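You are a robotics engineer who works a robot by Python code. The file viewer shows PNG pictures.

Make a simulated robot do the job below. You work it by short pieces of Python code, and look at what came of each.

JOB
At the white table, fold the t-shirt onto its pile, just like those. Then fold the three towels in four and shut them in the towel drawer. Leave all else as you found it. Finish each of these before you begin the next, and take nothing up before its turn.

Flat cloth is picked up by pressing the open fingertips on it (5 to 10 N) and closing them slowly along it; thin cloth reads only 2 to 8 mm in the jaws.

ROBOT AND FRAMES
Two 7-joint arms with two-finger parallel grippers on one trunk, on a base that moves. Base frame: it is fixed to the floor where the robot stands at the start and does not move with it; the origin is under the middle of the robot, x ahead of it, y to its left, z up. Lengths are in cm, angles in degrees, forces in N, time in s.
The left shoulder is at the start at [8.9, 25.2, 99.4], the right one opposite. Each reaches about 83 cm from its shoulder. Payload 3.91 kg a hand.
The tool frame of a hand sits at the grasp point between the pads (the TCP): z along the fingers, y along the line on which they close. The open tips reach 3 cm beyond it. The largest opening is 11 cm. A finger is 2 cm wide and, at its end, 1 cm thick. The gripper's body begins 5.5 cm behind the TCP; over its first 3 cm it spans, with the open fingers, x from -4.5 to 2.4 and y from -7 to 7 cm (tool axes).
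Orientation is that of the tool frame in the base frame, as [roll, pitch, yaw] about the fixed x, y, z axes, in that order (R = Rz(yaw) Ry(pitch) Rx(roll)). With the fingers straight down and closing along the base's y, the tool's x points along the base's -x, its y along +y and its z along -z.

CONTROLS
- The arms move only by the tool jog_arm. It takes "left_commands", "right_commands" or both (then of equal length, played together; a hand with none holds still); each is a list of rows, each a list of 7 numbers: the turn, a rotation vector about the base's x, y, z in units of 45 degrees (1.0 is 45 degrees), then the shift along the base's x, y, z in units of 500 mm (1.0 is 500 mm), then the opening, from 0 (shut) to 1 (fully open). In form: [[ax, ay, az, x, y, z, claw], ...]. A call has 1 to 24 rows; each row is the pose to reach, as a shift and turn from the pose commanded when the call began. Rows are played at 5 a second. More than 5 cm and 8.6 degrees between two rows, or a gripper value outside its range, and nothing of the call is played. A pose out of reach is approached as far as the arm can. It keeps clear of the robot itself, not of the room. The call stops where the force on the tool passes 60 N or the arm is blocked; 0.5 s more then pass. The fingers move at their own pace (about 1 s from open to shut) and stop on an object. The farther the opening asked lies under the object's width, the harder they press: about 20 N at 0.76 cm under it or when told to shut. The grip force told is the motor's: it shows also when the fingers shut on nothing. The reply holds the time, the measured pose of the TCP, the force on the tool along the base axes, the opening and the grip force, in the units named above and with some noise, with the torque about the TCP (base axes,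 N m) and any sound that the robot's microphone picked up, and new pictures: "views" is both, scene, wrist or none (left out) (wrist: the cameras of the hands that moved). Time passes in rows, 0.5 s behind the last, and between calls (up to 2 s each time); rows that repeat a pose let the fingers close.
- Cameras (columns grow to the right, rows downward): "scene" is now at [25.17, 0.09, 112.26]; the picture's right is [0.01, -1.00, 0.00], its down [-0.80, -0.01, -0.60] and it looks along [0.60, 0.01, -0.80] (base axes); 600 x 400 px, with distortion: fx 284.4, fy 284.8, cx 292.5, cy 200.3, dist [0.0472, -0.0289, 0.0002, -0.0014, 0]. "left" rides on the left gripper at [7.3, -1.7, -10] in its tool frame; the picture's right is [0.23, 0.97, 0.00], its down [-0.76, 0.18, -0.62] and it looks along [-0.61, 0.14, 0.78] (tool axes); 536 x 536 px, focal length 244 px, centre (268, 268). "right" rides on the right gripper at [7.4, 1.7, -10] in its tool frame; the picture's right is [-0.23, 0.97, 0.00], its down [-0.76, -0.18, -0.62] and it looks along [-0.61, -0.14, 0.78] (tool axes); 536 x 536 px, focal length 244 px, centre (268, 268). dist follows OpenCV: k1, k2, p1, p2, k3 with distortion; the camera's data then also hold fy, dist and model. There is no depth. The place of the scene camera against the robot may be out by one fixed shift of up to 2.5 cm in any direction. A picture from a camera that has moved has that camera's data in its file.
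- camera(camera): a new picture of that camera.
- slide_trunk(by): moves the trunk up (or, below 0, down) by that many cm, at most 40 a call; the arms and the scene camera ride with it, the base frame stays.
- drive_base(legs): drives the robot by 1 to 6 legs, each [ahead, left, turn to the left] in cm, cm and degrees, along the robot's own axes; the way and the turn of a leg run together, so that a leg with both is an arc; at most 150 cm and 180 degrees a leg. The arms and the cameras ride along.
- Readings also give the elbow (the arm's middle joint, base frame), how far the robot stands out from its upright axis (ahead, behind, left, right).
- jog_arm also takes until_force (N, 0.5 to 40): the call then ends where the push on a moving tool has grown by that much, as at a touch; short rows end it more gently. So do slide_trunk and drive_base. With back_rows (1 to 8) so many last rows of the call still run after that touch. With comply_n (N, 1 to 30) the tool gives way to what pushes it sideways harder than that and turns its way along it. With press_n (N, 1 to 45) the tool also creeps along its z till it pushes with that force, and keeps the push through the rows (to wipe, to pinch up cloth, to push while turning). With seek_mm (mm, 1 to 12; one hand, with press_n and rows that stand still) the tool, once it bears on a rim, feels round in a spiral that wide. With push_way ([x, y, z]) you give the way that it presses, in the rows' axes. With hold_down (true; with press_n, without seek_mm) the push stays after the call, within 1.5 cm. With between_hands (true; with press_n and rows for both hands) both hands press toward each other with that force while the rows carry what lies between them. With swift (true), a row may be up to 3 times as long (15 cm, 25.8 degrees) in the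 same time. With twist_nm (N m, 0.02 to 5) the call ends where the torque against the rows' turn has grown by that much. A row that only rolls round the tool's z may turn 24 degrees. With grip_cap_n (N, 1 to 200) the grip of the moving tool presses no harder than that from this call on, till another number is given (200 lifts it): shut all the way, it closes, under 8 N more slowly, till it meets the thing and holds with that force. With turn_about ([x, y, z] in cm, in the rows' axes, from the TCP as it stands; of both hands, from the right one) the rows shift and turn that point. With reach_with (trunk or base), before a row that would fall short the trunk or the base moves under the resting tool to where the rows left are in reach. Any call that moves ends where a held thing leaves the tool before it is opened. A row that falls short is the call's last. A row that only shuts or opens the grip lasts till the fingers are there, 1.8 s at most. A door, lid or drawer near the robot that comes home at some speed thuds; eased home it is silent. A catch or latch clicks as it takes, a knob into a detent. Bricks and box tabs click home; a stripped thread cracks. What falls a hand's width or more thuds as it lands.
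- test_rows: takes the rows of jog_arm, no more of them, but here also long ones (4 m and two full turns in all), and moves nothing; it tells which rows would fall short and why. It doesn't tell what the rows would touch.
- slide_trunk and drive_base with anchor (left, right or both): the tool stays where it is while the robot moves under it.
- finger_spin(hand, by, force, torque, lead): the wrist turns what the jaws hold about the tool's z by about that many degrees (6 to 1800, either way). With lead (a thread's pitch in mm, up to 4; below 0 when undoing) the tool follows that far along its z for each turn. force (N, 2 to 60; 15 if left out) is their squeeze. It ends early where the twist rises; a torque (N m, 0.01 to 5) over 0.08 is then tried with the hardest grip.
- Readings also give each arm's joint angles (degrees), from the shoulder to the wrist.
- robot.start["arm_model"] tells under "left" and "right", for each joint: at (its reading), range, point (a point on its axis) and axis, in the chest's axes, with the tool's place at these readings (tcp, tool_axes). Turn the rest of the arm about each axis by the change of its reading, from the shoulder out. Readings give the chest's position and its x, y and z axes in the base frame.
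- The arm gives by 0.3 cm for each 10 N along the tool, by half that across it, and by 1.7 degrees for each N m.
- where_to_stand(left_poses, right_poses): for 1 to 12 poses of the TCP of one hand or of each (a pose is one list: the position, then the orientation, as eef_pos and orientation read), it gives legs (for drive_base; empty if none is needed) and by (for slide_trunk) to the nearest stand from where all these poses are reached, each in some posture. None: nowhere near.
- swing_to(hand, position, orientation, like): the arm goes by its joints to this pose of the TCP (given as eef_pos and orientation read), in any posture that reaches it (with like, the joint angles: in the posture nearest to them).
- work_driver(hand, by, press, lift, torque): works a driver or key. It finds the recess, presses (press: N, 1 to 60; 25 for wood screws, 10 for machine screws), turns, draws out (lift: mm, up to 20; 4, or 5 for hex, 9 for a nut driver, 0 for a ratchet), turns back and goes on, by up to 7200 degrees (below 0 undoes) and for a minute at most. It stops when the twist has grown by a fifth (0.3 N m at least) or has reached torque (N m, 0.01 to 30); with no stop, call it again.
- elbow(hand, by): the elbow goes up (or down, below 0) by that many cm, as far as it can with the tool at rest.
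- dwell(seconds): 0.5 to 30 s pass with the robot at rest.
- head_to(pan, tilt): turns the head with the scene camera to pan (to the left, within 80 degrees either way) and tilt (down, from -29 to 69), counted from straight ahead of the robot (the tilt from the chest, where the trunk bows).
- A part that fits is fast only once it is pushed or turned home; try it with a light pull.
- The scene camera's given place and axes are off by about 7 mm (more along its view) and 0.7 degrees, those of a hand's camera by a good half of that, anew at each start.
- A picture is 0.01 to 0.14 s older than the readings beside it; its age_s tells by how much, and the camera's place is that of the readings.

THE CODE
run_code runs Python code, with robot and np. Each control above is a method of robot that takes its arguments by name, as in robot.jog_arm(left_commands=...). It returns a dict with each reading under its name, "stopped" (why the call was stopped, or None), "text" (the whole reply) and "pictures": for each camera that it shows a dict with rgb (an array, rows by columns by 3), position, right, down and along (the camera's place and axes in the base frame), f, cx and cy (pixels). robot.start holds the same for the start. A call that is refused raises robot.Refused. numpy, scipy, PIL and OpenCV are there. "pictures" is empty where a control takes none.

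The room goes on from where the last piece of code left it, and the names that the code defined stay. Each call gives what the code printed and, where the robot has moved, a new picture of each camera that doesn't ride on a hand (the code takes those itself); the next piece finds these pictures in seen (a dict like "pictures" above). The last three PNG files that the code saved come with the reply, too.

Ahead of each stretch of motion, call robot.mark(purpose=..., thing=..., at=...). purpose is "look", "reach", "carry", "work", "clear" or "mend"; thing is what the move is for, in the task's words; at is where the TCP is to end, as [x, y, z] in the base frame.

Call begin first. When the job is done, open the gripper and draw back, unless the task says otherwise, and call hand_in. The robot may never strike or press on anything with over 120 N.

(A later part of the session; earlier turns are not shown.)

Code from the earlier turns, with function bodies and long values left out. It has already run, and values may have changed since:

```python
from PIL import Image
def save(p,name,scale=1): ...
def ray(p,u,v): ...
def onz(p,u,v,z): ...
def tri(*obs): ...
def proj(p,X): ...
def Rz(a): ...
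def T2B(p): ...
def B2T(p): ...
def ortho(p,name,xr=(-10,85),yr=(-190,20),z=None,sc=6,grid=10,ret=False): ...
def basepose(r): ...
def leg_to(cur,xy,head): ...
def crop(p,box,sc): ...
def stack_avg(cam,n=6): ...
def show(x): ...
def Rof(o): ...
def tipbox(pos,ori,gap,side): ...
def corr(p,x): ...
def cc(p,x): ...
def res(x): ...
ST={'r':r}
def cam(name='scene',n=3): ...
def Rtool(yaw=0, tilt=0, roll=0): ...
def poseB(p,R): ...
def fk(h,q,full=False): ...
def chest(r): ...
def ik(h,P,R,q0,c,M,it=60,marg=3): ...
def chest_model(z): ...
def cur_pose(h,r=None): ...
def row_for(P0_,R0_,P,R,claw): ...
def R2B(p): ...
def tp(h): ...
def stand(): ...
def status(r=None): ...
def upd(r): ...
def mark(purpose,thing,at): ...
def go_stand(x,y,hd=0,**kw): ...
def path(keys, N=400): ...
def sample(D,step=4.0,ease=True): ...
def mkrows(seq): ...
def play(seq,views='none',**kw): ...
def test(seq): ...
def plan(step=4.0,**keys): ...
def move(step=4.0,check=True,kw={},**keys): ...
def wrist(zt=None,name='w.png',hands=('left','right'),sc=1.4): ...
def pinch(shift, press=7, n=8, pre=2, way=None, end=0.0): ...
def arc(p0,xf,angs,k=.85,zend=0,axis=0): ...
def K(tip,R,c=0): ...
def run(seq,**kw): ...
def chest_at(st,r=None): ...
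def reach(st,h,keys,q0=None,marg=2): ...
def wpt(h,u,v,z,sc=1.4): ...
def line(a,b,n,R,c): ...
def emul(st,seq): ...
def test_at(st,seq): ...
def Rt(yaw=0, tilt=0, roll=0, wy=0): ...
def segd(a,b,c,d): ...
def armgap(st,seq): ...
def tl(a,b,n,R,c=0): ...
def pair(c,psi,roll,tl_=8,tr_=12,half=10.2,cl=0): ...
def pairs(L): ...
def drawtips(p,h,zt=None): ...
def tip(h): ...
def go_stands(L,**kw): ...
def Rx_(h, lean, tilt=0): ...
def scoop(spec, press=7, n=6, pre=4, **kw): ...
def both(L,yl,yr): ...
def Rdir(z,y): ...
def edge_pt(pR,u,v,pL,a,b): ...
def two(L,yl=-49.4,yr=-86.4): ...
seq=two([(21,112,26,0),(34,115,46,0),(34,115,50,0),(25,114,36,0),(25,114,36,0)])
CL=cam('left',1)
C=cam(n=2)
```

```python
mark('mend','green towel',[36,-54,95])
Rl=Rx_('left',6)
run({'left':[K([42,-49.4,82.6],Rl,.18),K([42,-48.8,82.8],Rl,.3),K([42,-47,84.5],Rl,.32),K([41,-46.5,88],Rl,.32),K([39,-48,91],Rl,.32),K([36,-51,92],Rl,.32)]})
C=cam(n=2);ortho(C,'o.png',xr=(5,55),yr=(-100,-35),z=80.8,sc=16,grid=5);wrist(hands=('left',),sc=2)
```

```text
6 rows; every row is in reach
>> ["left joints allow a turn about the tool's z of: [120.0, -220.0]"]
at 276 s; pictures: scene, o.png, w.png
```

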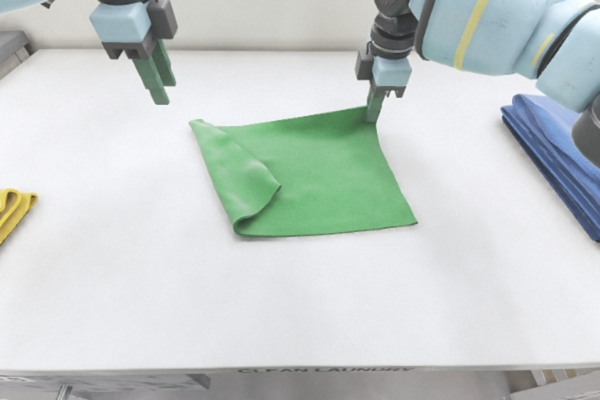

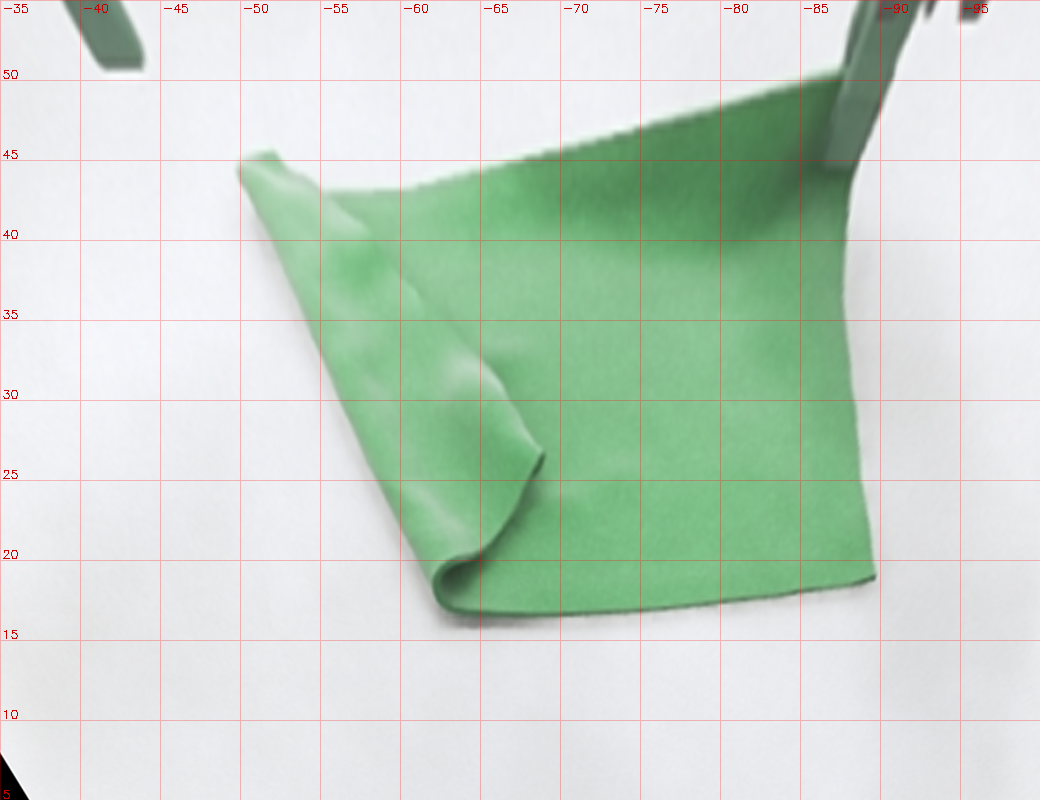

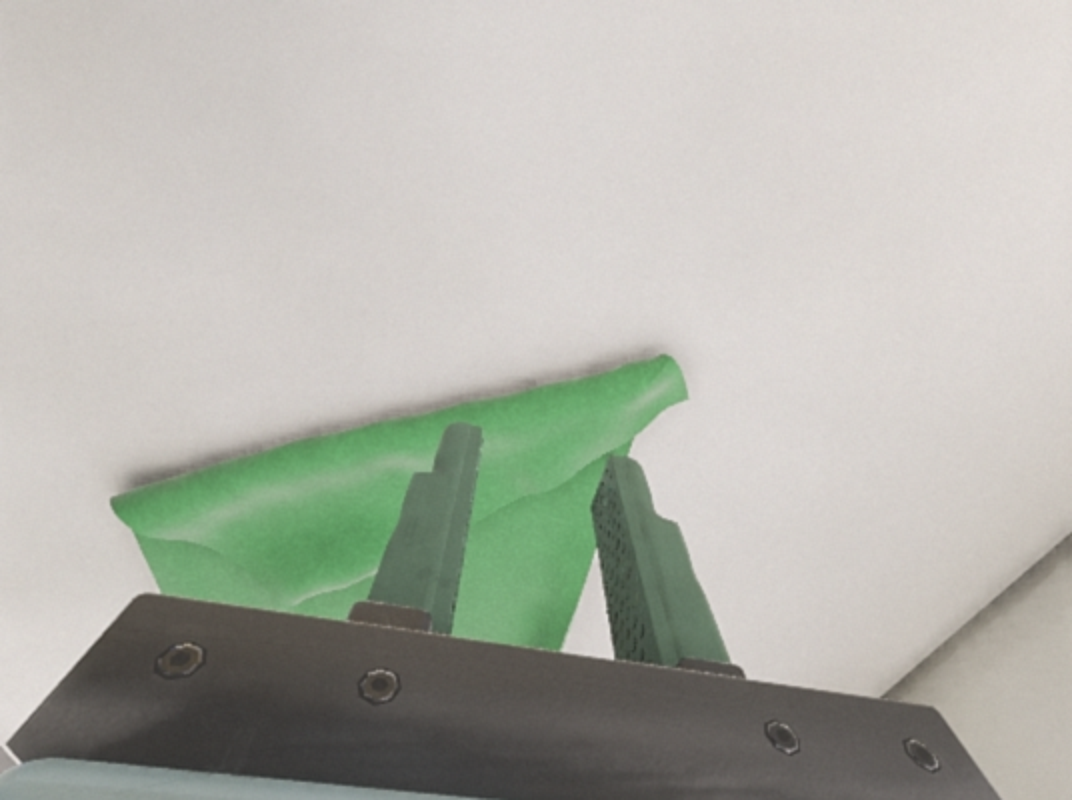

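```python
mark('mend','green towel',[16,-46,84.3])
Rb_=Rt(-70,0,0)
sa=plan(3.6,left=[K([29,-63,88],Rb_,0.02),K([25.3,-66.8,83.8],Rb_,0),K([25,-66.5,81.3],Rb_,0)])
sa['left']+=tl([25,-66.5,81.3],[19.5,-55,81.3],6,Rb_)+tl([19.5,-55,81.3],[15.5,-45.5,81.1],5,Rb_)+[K([15,-44,82.8],Rb_,0),K([16,-43,86],Rb_,.1),K([19,-43,89],Rt(-76,0,0),.2)]
run(sa)
C=cam(n=2);ortho(C,'o.png',xr=(5,55),yr=(-100,-35),z=80.6,sc=16,grid=5);wrist(hands=('left',),sc=1.5)
```

```text
22 rows; every row is in reach
>> ["left joints allow a turn about the tool's z of: [150.0, -190.0]"]
at 281 s; pictures: scene, o.png, w.png
```

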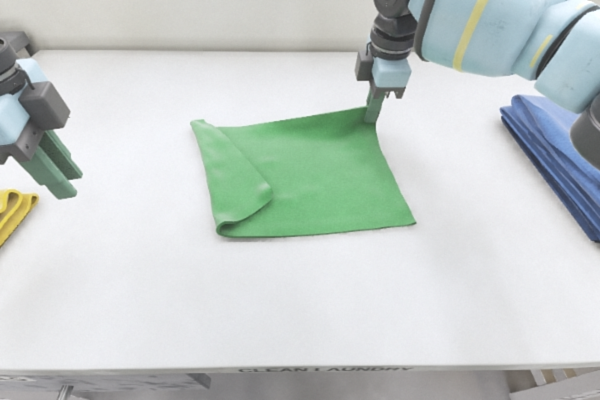

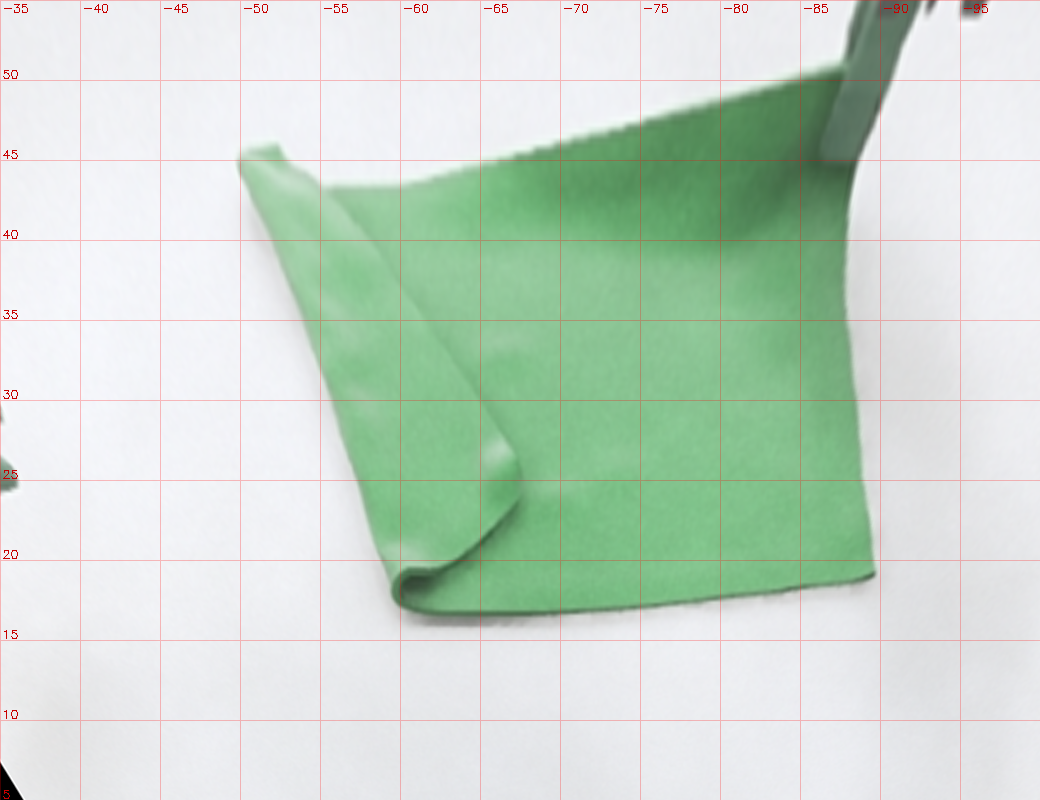

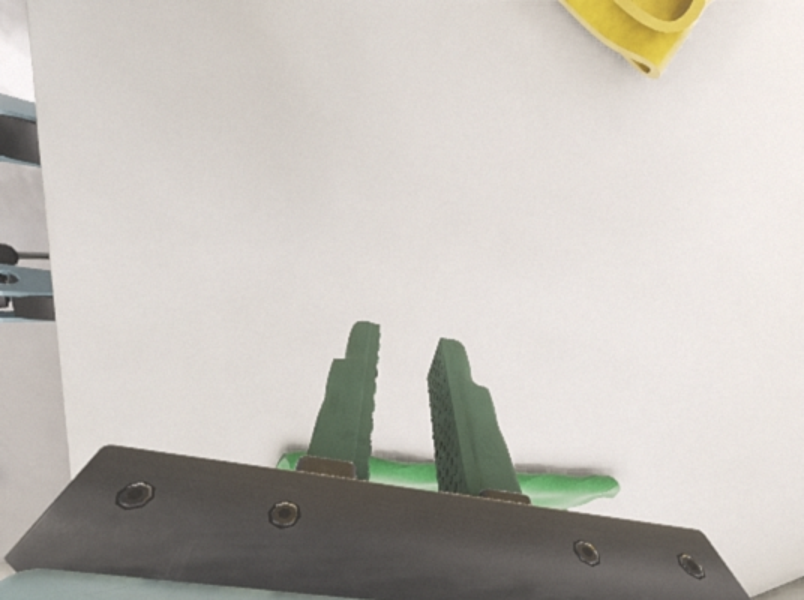

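```python
mark('mend','green towel',[14,-47,84])
move(step=3.8,left=[K([23,-59,87],Rb_,0.02),K([24.8,-65.3,84],Rb_,0),K([24.8,-65.5,81.6],Rb_,0)])
t0=tip('left')
seq={'left':[K(t0,Rb_,0)]*4+tl(t0,t0+[-5.3,8.8,0],6,Rb_)}
play(seq,press_n=2.0,push_way=[0,0,-1.]);status()
C=cam(n=2);ortho(C,'o.png',xr=(5,55),yr=(-100,-35),z=80.6,sc=16,grid=5);wrist(hands=('left',),sc=1.5)
```

```text
8 rows; every row is in reach
>> ["left joints allow a turn about the tool's z of: [170.0, -170.0]"]
>> ["left joints allow a turn about the tool's z of: [170.0, -170.0]"]
l p [ 19.43 -56.76  83.93] zdir [ 0. -0. -1.] ydir [0.94 0.34 0.  ] F [ 0.54 -1.23  1.6 ] gap 0.0 gf 14.2 q [122.2, 34.0, -91.8, 106.5, 88.4, -87.7, 2.4]
r p [ 41.65 -86.39  86.  ] zdir [ 0.1 -0.  -1. ] ydir [-1.  -0.  -0.1] F [-0.84  0.82  0.  ] gap 0.32 gf 19.8 q [122.4, 11.4, -87.3, 40.0, 84.7, -86.2, -61.1]
t 285.4 stand [-29.71 -70.04   0.62] chestz 105.79 stopped None {}
at 285 s; pictures: scene, o.png, w.png
```

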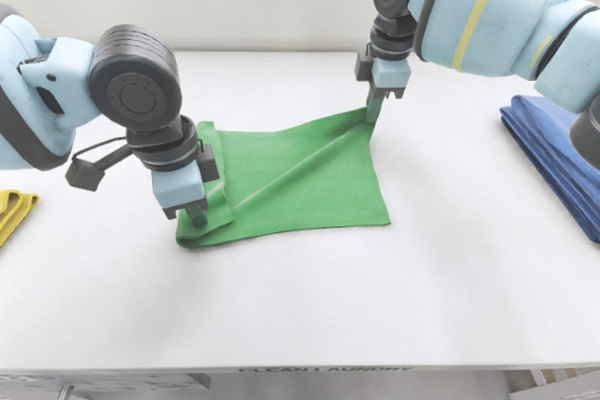

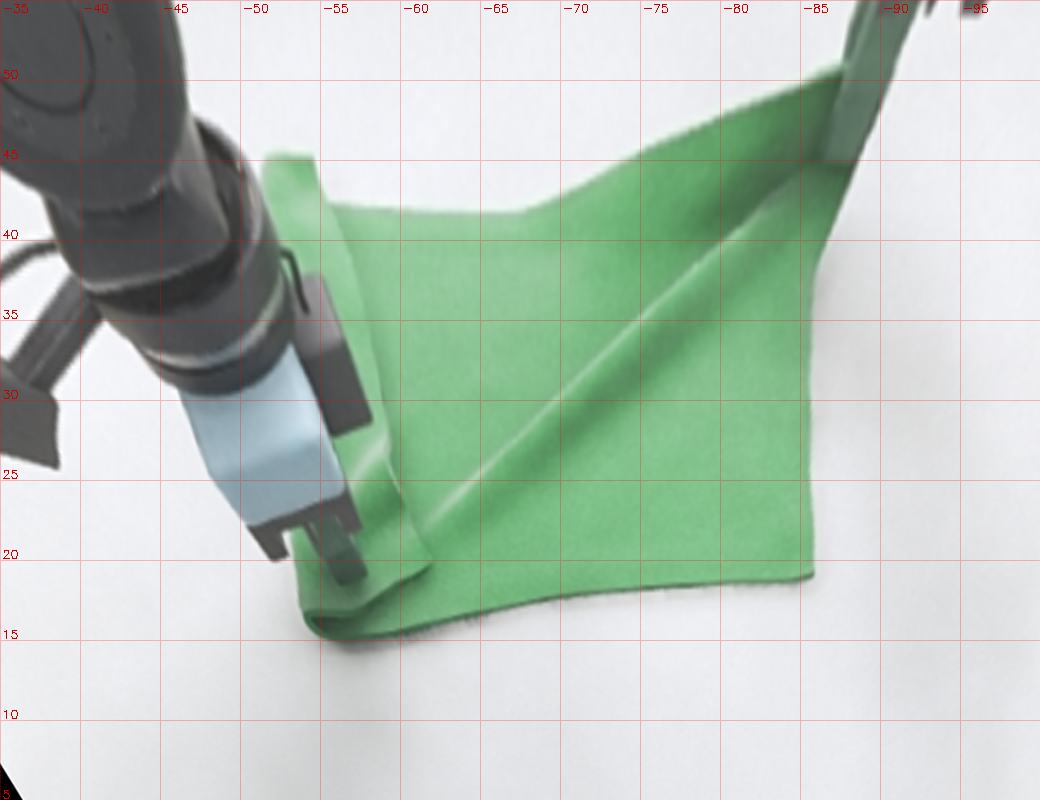

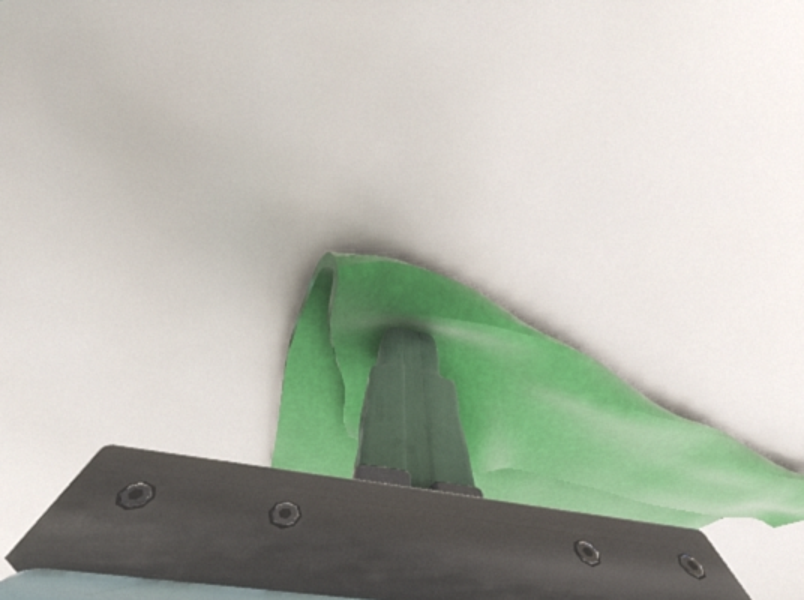

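```python
t0=tip('left')
seq={'left':tl(t0,t0+[-5.4,13.5,0],8,Rb_)}
play(seq,press_n=1.5,push_way=[0,0,-1.]);status()
t0=tip('left')
move(step=3.5,left=[K(t0+[0,1,2.5],Rb_,0),K(t0+[4,2,8],Rt(-78,0,0),.2)])
C=cam(n=2);ortho(C,'o.png',xr=(5,55),yr=(-100,-35),z=80.6,sc=16,grid=5);wrist(hands=('left',),sc=1.5)
```

```text
>> ["left joints allow a turn about the tool's z of: [160.0, -180.0]"]
l p [ 14.06 -43.25  83.73] zdir [-0. -0. -1.] ydir [ 0.94  0.34 -0.  ] F [ 0.36 -0.16 -0.1 ] gap 0.0 gf 14.3 q [120.1, 59.8, -90.2, 122.4, 87.3, -88.3, -7.5]
r p [ 41.69 -86.44  85.98] zdir [ 0.1 -0.  -1. ] ydir [-1.  -0.  -0.1] F [-0.23  0.21  0.  ] gap 0.32 gf 20.2 q [122.5, 11.4, -87.4, 40.0, 84.7, -86.2, -61.1]
t 287.5 stand [-29.71 -70.04   0.62] chestz 105.79 stopped None {}
4 rows; every row is in reach
>> ["left joints allow a turn about the tool's z of: [150.0, -190.0]"]
at 289 s; pictures: scene, o.png, w.png
```

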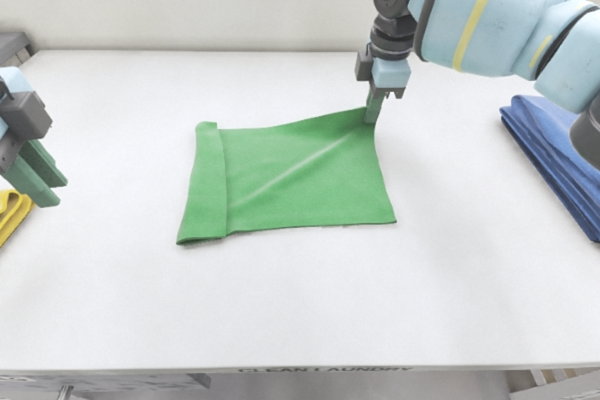

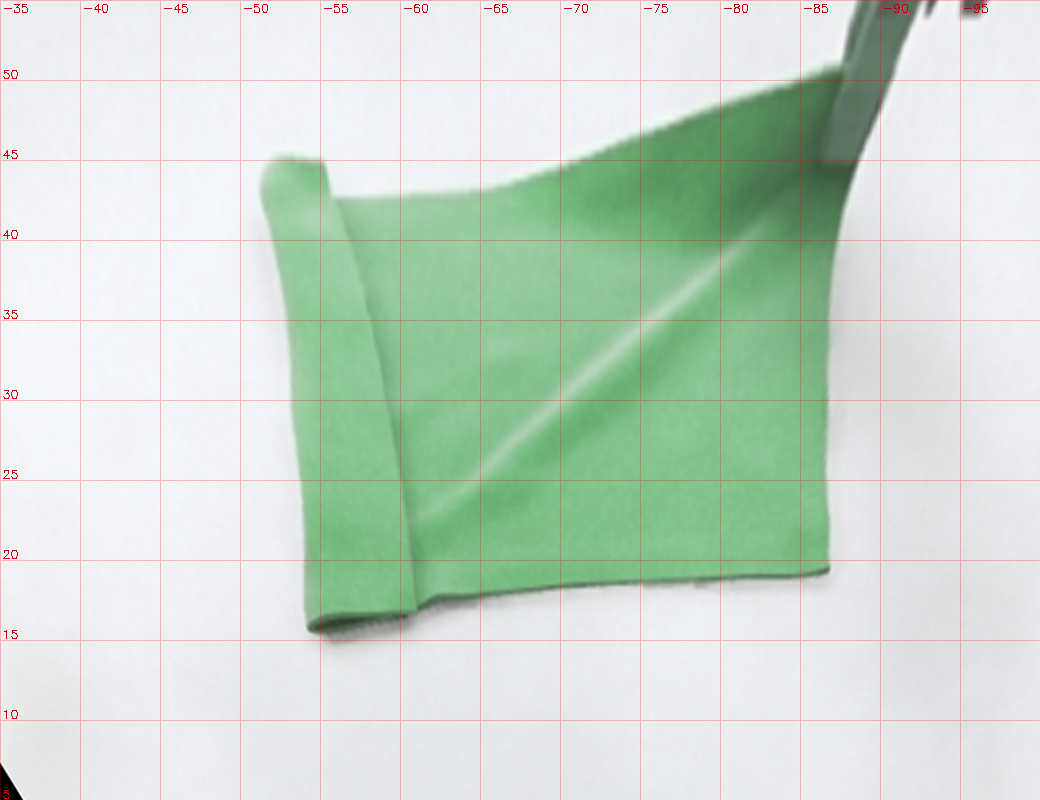

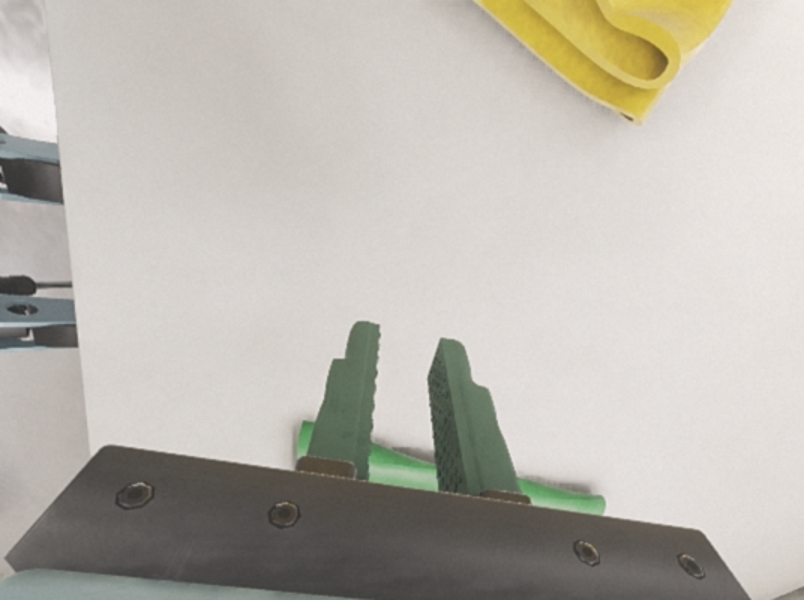

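```python
mark('mend','green towel',[35,-44,84])
Rb_=Rt(-85,0,0)
move(step=3.8,left=[K([33,-54,87],Rb_,0.02),K([36.5,-56.3,84],Rb_,0),K([36.5,-56.6,81.5],Rb_,0)])
t0=tip('left')
seq={'left':[K(t0,Rb_,0)]*4+tl(t0,t0+[-1.8,11.5,0],9,Rb_)}
play(seq,press_n=3.0,push_way=[0,0,-1.]);status()
t0=tip('left')
move(step=3.5,left=[K(t0+[0,.7,2.5],Rb_,0),K(t0+[3,0,7],Rt(-88,0,0),.25)])
C=cam(n=2);ortho(C,'o.png',xr=(5,55),yr=(-100,-35),z=80.6,sc=16,grid=5);wrist(hands=('left',),sc=1.5)
```

```text
9 rows; every row is in reach
>> ["left joints allow a turn about the tool's z of: [120.0, -210.0]"]
>> ["left joints allow a turn about the tool's z of: [120.0, -220.0]"]
l p [ 34.72 -45.    83.77] zdir [ 0. -0. -1.] ydir [1.   0.08 0.  ] F [-0.06 -0.85 -0.2 ] gap 0.0 gf 15.7 q [119.3, 31.4, -86.2, 66.8, 86.4, -90.2, -50.2]
r p [ 41.69 -86.44  86.  ] zdir [ 0.1  -0.01 -1.  ] ydir [-1.  -0.  -0.1] F [-0.51  0.34  0.1 ] gap 0.32 gf 19.7 q [122.6, 11.4, -87.4, 40.1, 84.7, -86.3, -61.0]
t 294.1 stand [-29.71 -70.04   0.62] chestz 105.73 stopped None {}
4 rows; every row is in reach
>> ["left joints allow a turn about the tool's z of: [110.0, -230.0]"]
at 296 s; pictures: scene, o.png, w.png
```

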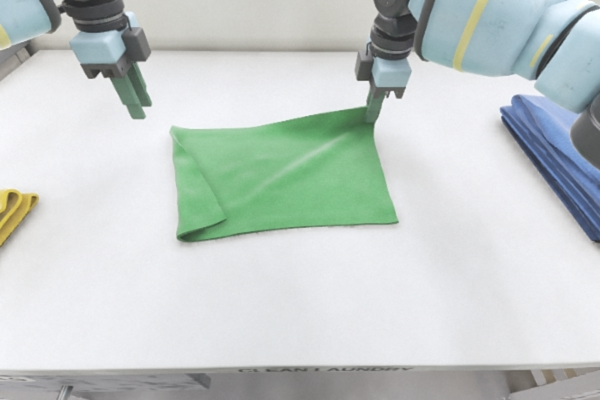

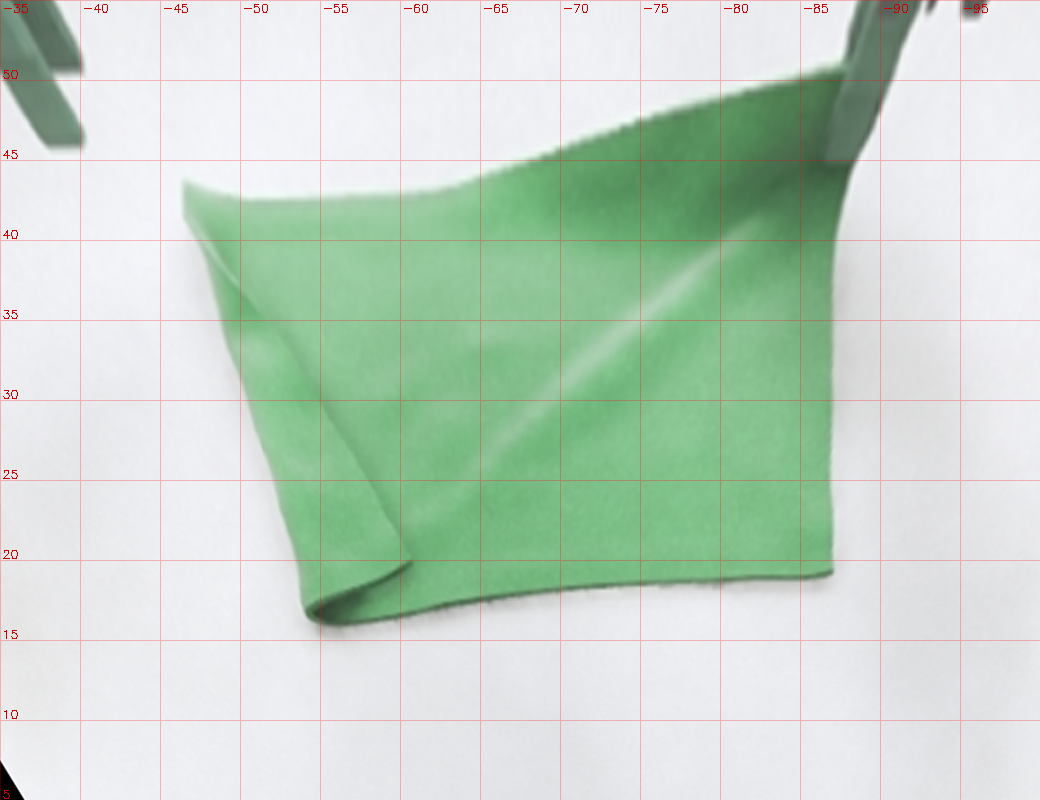

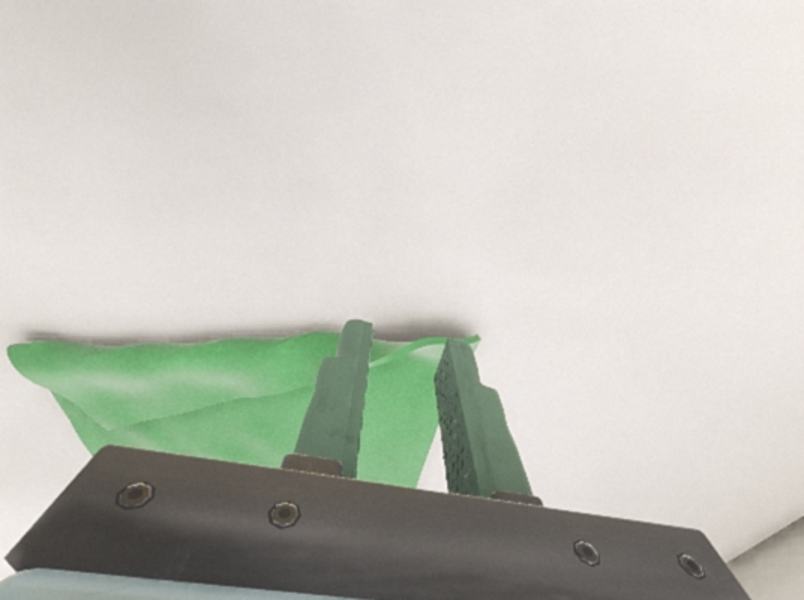

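```python
mark('mend','green towel',[14.5,-45,84])
Rb_=Rt(-70,0,0)
move(step=3.8,left=[K([24,-56,86.5],Rb_,0.02),K([21,-58.4,84],Rb_,0),K([20.8,-58.7,81.5],Rb_,0)])
t0=tip('left')
seq={'left':[K(t0,Rb_,0)]*4+tl(t0,t0+[-6,14,0],11,Rb_)}
play(seq,press_n=3.0,push_way=[0,0,-1.]);status()
t0=tip('left')
move(step=3.8,left=[K(t0+[1,.5,3],Rb_,0),K([30,-46,87],Rt(-84,0,0),.25),K([41.3,-48.8,85],Rx_('left',-3),.33)])
C=cam(n=2);ortho(C,'o.png',xr=(5,55),yr=(-100,-35),z=80.6,sc=16,grid=5);wrist(80.3,hands=('left',),sc=1.5)
```

```text
8 rows; every row is in reach
>> ["left joints allow a turn about the tool's z of: [170.0, -170.0]"]
>> ["left joints allow a turn about the tool's z of: [160.0, -180.0]"]
l p [ 14.77 -44.73  83.79] zdir [-0. -0. -1.] ydir [ 0.94  0.34 -0.  ] F [ 0.71 -0.87  2.2 ] gap 0.0 gf 15.4 q [115.8, 56.6, -84.6, 120.8, 86.3, -91.4, -6.2]
r p [ 41.67 -86.41  85.98] zdir [ 0.1 -0.  -1. ] ydir [-1.  -0.  -0.1] F [-1.18  1.52 -0.3 ] gap 0.32 gf 19.7 q [122.5, 11.4, -87.3, 40.1, 84.8, -86.3, -61.1]
t 301.2 stand [-29.71 -70.04   0.62] chestz 105.74 stopped None {}
9 rows; left hand would fall short: row 9 (row 9: the arm is stretched; short by 0.3 cm and 0.0 degrees; the last pose is in reach with the trunk moved by -5.0 cm; with reach_with the robot looks for a place from which the rows are in reach)
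NOT RUN
at 301 s; pictures: scene, o.png, w.png
```

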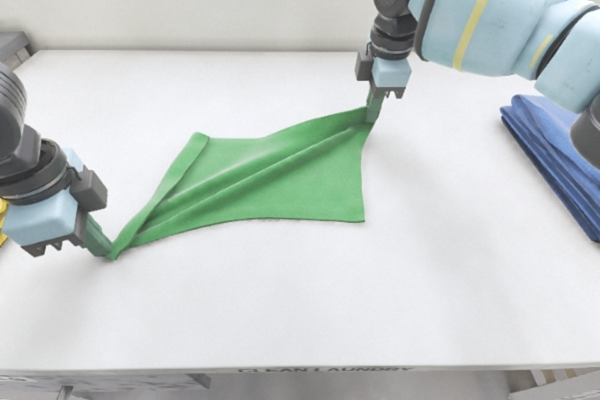

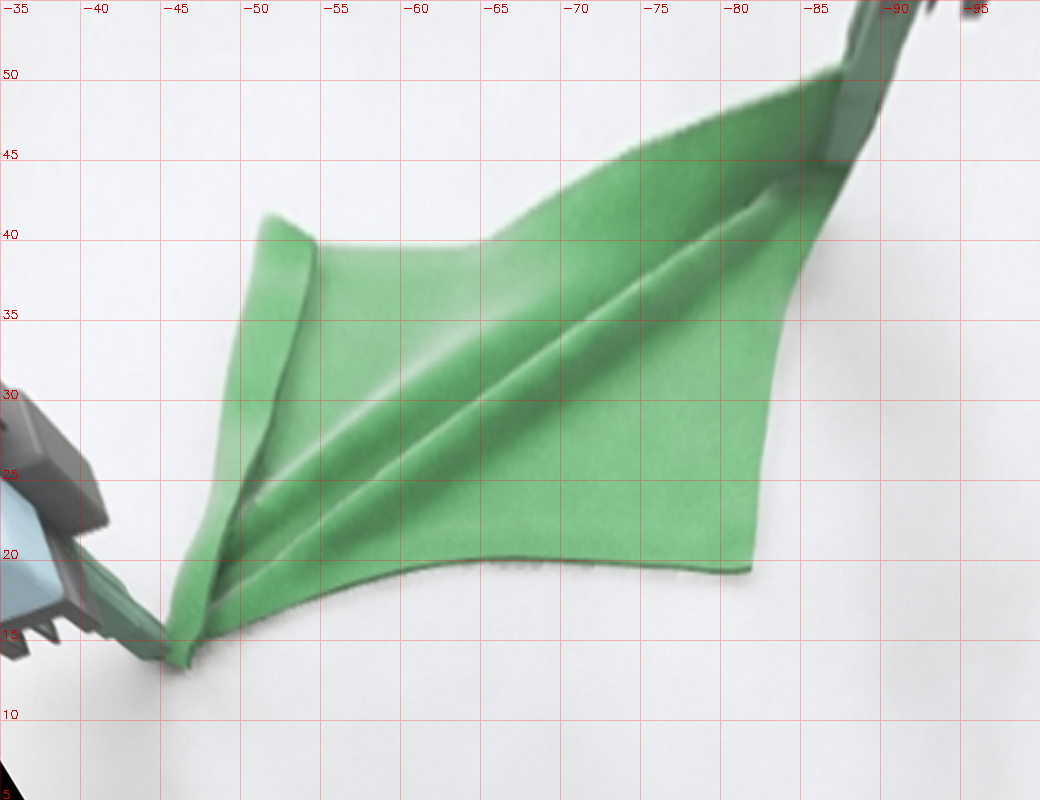

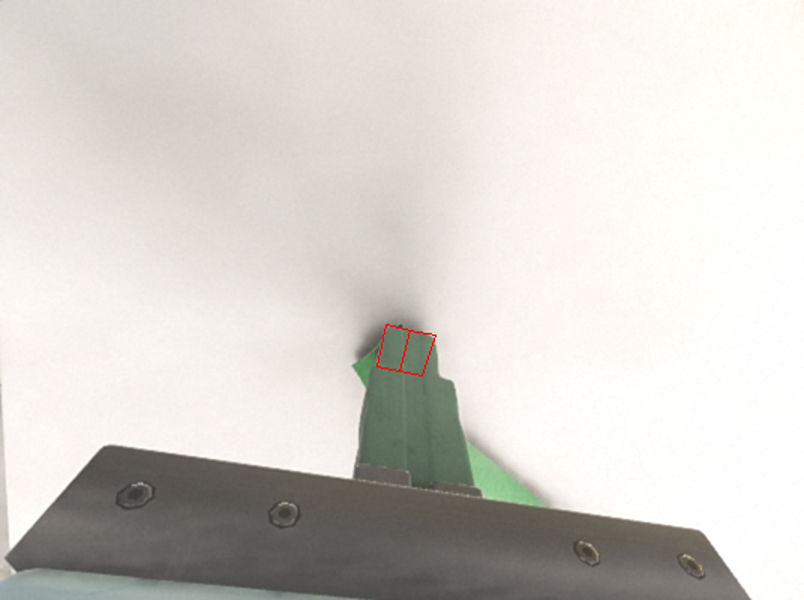

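```python
status()
p=cam('scene')
import inspect
ortho(p,'o.png',(0,65),(-105,-25),80.6,10,5)
```

```text
l p [ 14.77 -44.73  83.79] zdir [-0. -0. -1.] ydir [ 0.94  0.34 -0.  ] F [ 0.71 -0.87  2.2 ] gap 0.0 gf 15.4 q [115.8, 56.6, -84.6, 120.8, 86.3, -91.4, -6.2]
r p [ 41.67 -86.41  85.98] zdir [ 0.1 -0.  -1. ] ydir [-1.  -0.  -0.1] F [-1.18  1.52 -0.3 ] gap 0.32 gf 19.7 q [122.5, 11.4, -87.3, 40.1, 84.8, -86.3, -61.1]
t 301.2 stand [-29.71 -70.04   0.62] chestz 105.74 stopped None {}
at 301 s; pictures: o.png
```

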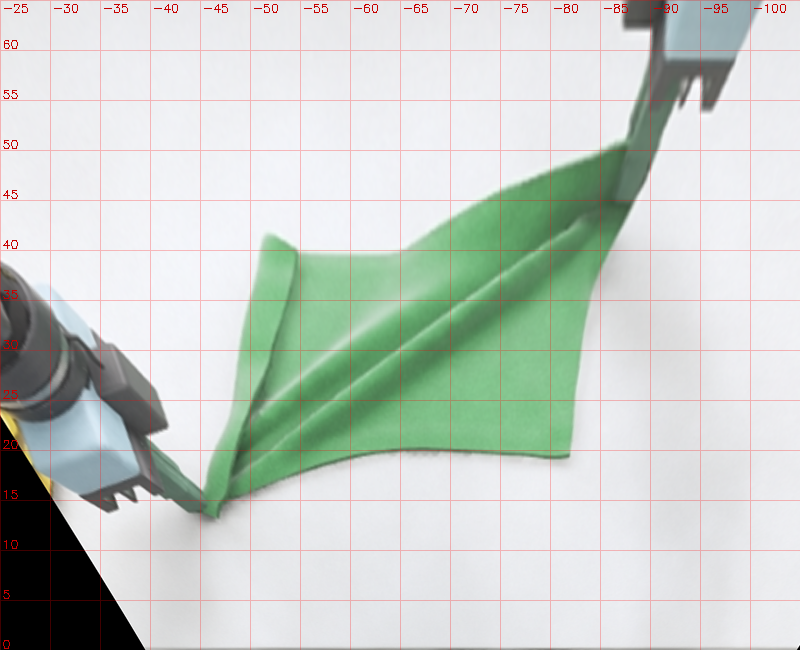

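```python
import dis
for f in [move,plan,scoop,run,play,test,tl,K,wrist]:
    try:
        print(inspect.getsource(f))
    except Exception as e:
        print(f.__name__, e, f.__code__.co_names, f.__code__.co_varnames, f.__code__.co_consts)
save(p['rgb'] if isinstance(p,dict) else p,'s.png') if False else None
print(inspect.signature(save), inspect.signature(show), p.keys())
wrist(name='w.png')
```

```text
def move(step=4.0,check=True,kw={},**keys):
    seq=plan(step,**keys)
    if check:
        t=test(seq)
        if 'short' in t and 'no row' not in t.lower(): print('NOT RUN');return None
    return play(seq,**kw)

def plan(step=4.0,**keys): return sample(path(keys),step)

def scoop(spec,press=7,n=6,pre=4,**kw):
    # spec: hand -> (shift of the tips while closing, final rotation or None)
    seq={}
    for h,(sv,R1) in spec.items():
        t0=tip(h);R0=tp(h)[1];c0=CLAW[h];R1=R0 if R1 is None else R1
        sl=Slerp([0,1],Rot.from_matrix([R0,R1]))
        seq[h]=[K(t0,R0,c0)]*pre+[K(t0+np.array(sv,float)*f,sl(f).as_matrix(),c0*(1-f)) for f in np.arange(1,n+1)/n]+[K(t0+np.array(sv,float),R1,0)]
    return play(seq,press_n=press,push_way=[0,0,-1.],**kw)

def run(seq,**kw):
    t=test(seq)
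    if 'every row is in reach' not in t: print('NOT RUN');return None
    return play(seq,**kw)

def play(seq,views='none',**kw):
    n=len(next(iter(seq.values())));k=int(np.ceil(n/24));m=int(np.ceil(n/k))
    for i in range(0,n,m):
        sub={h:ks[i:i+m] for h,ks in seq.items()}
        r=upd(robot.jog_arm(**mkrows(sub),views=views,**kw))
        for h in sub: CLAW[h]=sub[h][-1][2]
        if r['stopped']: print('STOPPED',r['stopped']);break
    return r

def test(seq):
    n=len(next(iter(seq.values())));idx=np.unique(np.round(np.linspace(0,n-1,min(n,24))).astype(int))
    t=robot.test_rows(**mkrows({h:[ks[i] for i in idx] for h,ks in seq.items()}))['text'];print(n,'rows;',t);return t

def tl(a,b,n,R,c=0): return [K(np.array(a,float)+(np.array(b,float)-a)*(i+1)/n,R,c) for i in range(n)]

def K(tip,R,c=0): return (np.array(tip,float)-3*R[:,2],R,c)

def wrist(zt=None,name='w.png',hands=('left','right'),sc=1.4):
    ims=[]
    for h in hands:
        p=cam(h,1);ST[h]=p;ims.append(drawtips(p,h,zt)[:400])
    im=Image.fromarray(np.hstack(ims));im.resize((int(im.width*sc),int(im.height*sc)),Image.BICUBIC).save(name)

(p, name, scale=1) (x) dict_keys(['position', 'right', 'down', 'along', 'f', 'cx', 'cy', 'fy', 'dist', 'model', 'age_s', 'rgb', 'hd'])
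at 301 s; pictures: w.png
```

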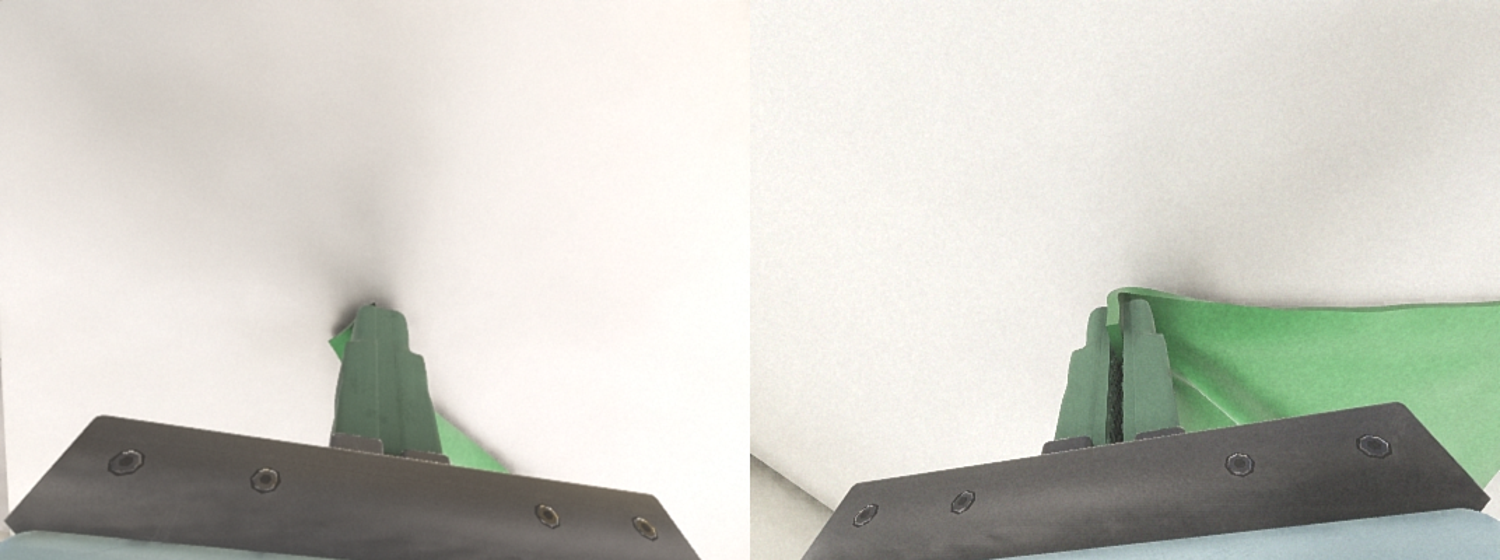

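```python
mark('reach','green towel: far-left corner',[39,-52.5,89])
t0=tip('left');R0=tp('left')[1]
r=move(step=4,left=[K(t0+[0,0,4],R0,0),K([34,-52.5,87],Rx_('left',0),0)])
if r:
    go_stand(-24.7,-70,0.6,anchor='right')
    status()
    p=cam('scene');ortho(p,'o.png',(5,60),(-95,-35),80.6,13,5)
    wrist(80.7,'w.png')
```

```text
8 rows; every row is in reach
>> ["left joints allow a turn about the tool's z of: [120.0, -220.0]"]
l p [ 39.   -52.39  89.98] zdir [ 0. -0. -1.] ydir [1.   0.01 0.  ] F [ 0.21 -0.75  0.2 ] gap 0.0 gf 15.6 q [123.6, 23.9, -82.6, 67.4, 87.3, -97.0, -46.6]
r p [ 41.75 -86.33  86.05] zdir [ 0.1  -0.   -0.99] ydir [-0.99 -0.   -0.1 ] F [-0.23  0.21  0.2 ] gap 0.32 gf 20.1 q [122.5, 22.5, -88.2, 64.9, 84.8, -87.0, -47.3]
t 304.9 stand [-24.78 -69.82   0.12] chestz 105.74 stopped None {}
at 305 s; pictures: scene, o.png, w.png
```

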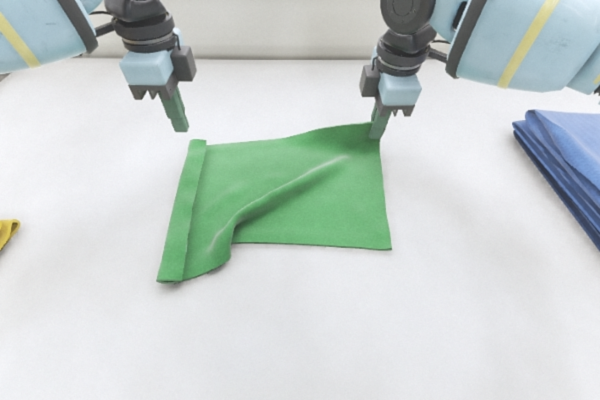

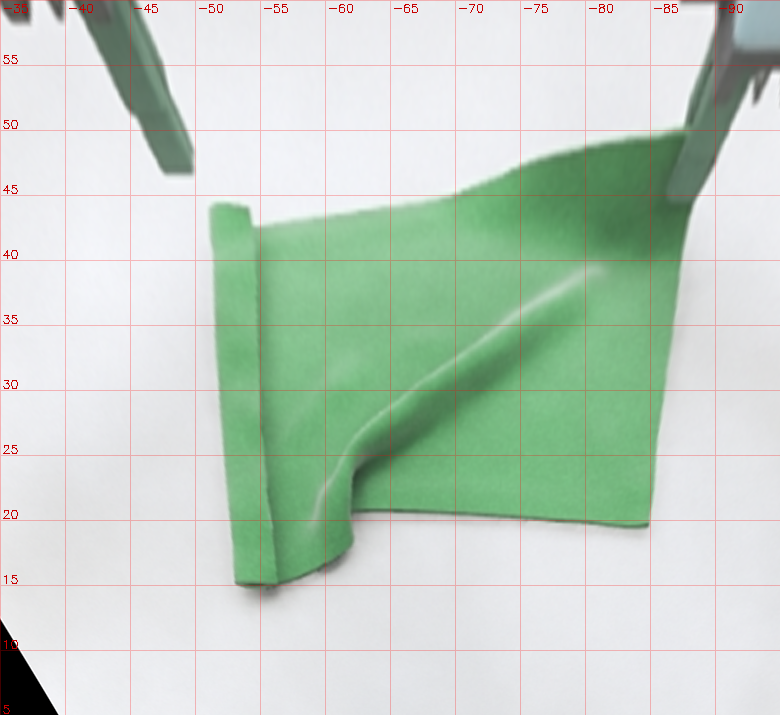

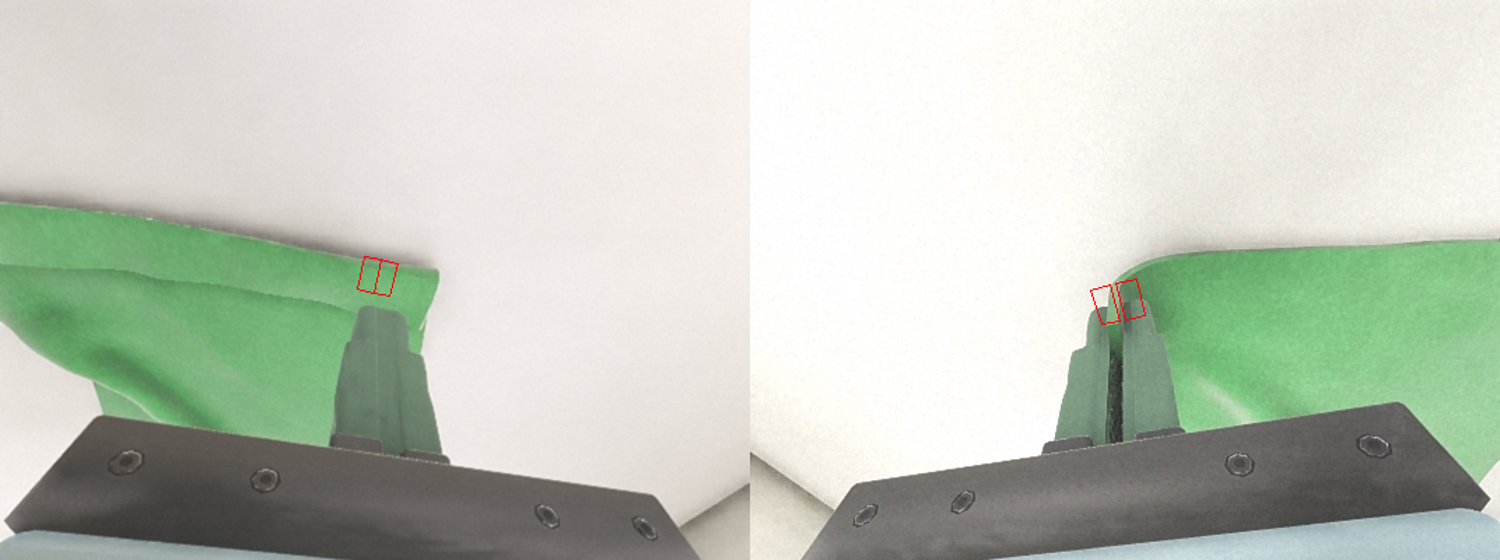

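```python
for uv in [(438,270),(436,300),(422,328),(350,303),(200,273),(200,228)]:
    print(uv, np.round(wpt('left',*uv,80.9),2))
im=Image.fromarray(p['rgb'][120:180,170:240]).resize((980,840),Image.BICUBIC);im.save('c.png')
im=Image.fromarray(ST['left']['rgb'][170:270,240:350]).resize((880,800),Image.BICUBIC);im.save('c2.png')
```

```text
(438, 270) [ 42.21 -51.15  80.9 ]
(436, 300) [ 42.72 -52.92  80.9 ]
(422, 328) [ 42.5  -54.95  80.9 ]
(350, 303) [ 37.75 -54.28  80.9 ]
(200, 273) [ 29.14 -54.37  80.9 ]
(200, 228) [ 29.34 -51.84  80.9 ]
at 305 s; pictures: c.png, c2.png
```

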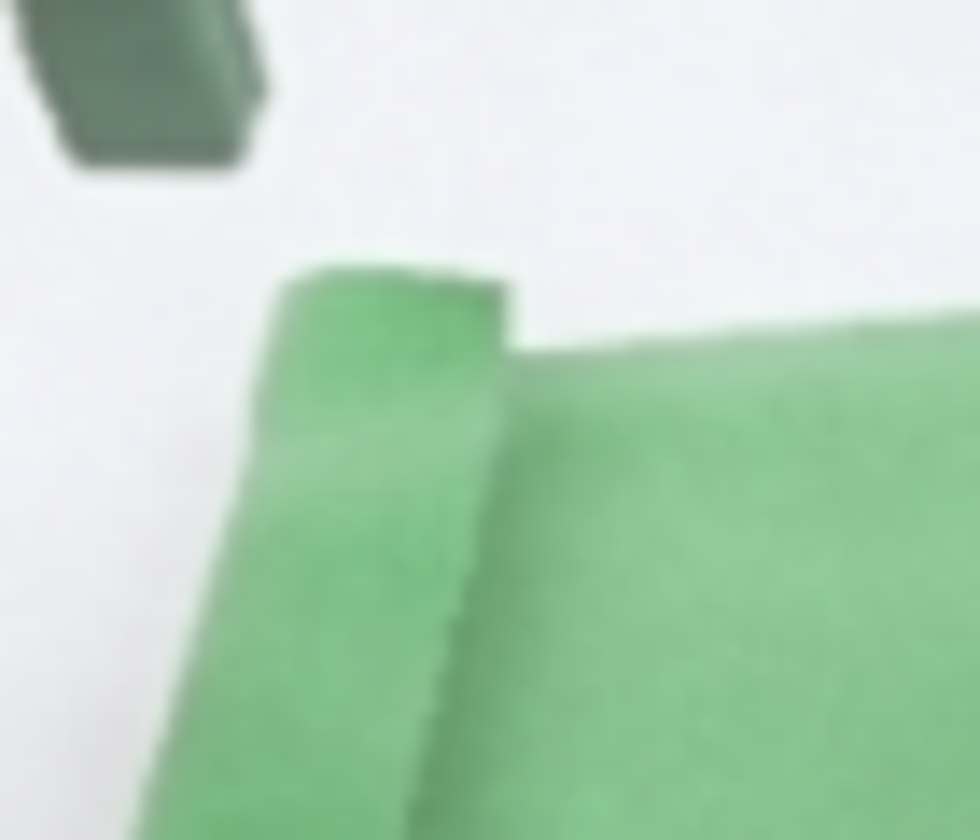

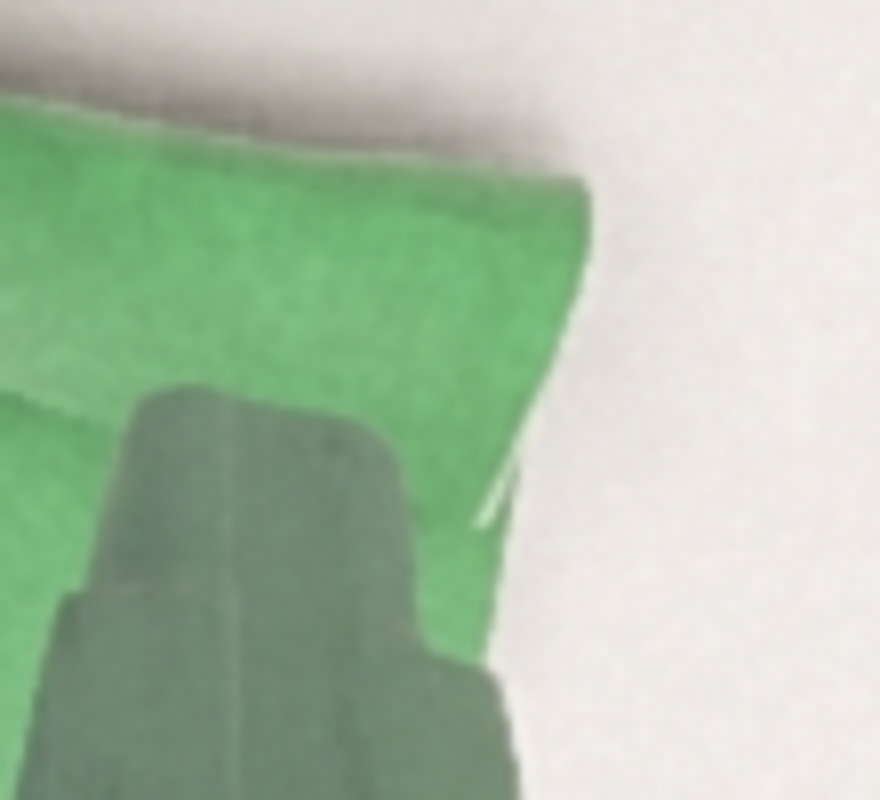

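```python
mark('work','green towel: stroke the turned-over strip open',[41.6,-47.3,83.8])
R=Rx_('left',0)
r=move(step=3,left=[K([41.0,-54.3,83],R,0),K([41.0,-54.3,81.6],R,0)])
a=[41.0,-54.3,81.6]
seq={'left':[K(a,R,0)]*4+tl(a,[41.6,-47.3,81.6],8,R,0)}
r=run(seq,press_n=3,push_way=[0,0,-1.])
status()
p=cam('scene');ortho(p,'o.png',(5,60),(-95,-35),80.6,13,5)
wrist(None,'w.png')
```

```text
3 rows; every row is in reach
>> ["left joints allow a turn about the tool's z of: [120.0, -220.0]"]
12 rows; every row is in reach
>> ["left joints allow a turn about the tool's z of: [110.0, -230.0]"]
l p [ 41.6  -47.25  83.78] zdir [ 0. -0. -1.] ydir [ 1. -0.  0.] F [-0.26 -0.32 -0.2 ] gap 0.0 gf 16.1 q [117.6, 25.4, -82.2, 59.3, 82.9, -92.0, -56.9]
r p [ 41.79 -86.4   86.03] zdir [ 0.1 -0.  -1. ] ydir [-1.  -0.  -0.1] F [-0.28  0.35 -0.1 ] gap 0.32 gf 20.1 q [122.5, 22.5, -88.2, 64.9, 84.8, -87.1, -47.3]
t 308.9 stand [-24.77 -69.82   0.12] chestz 105.74 stopped None {}
at 309 s; pictures: scene, o.png, w.png
```

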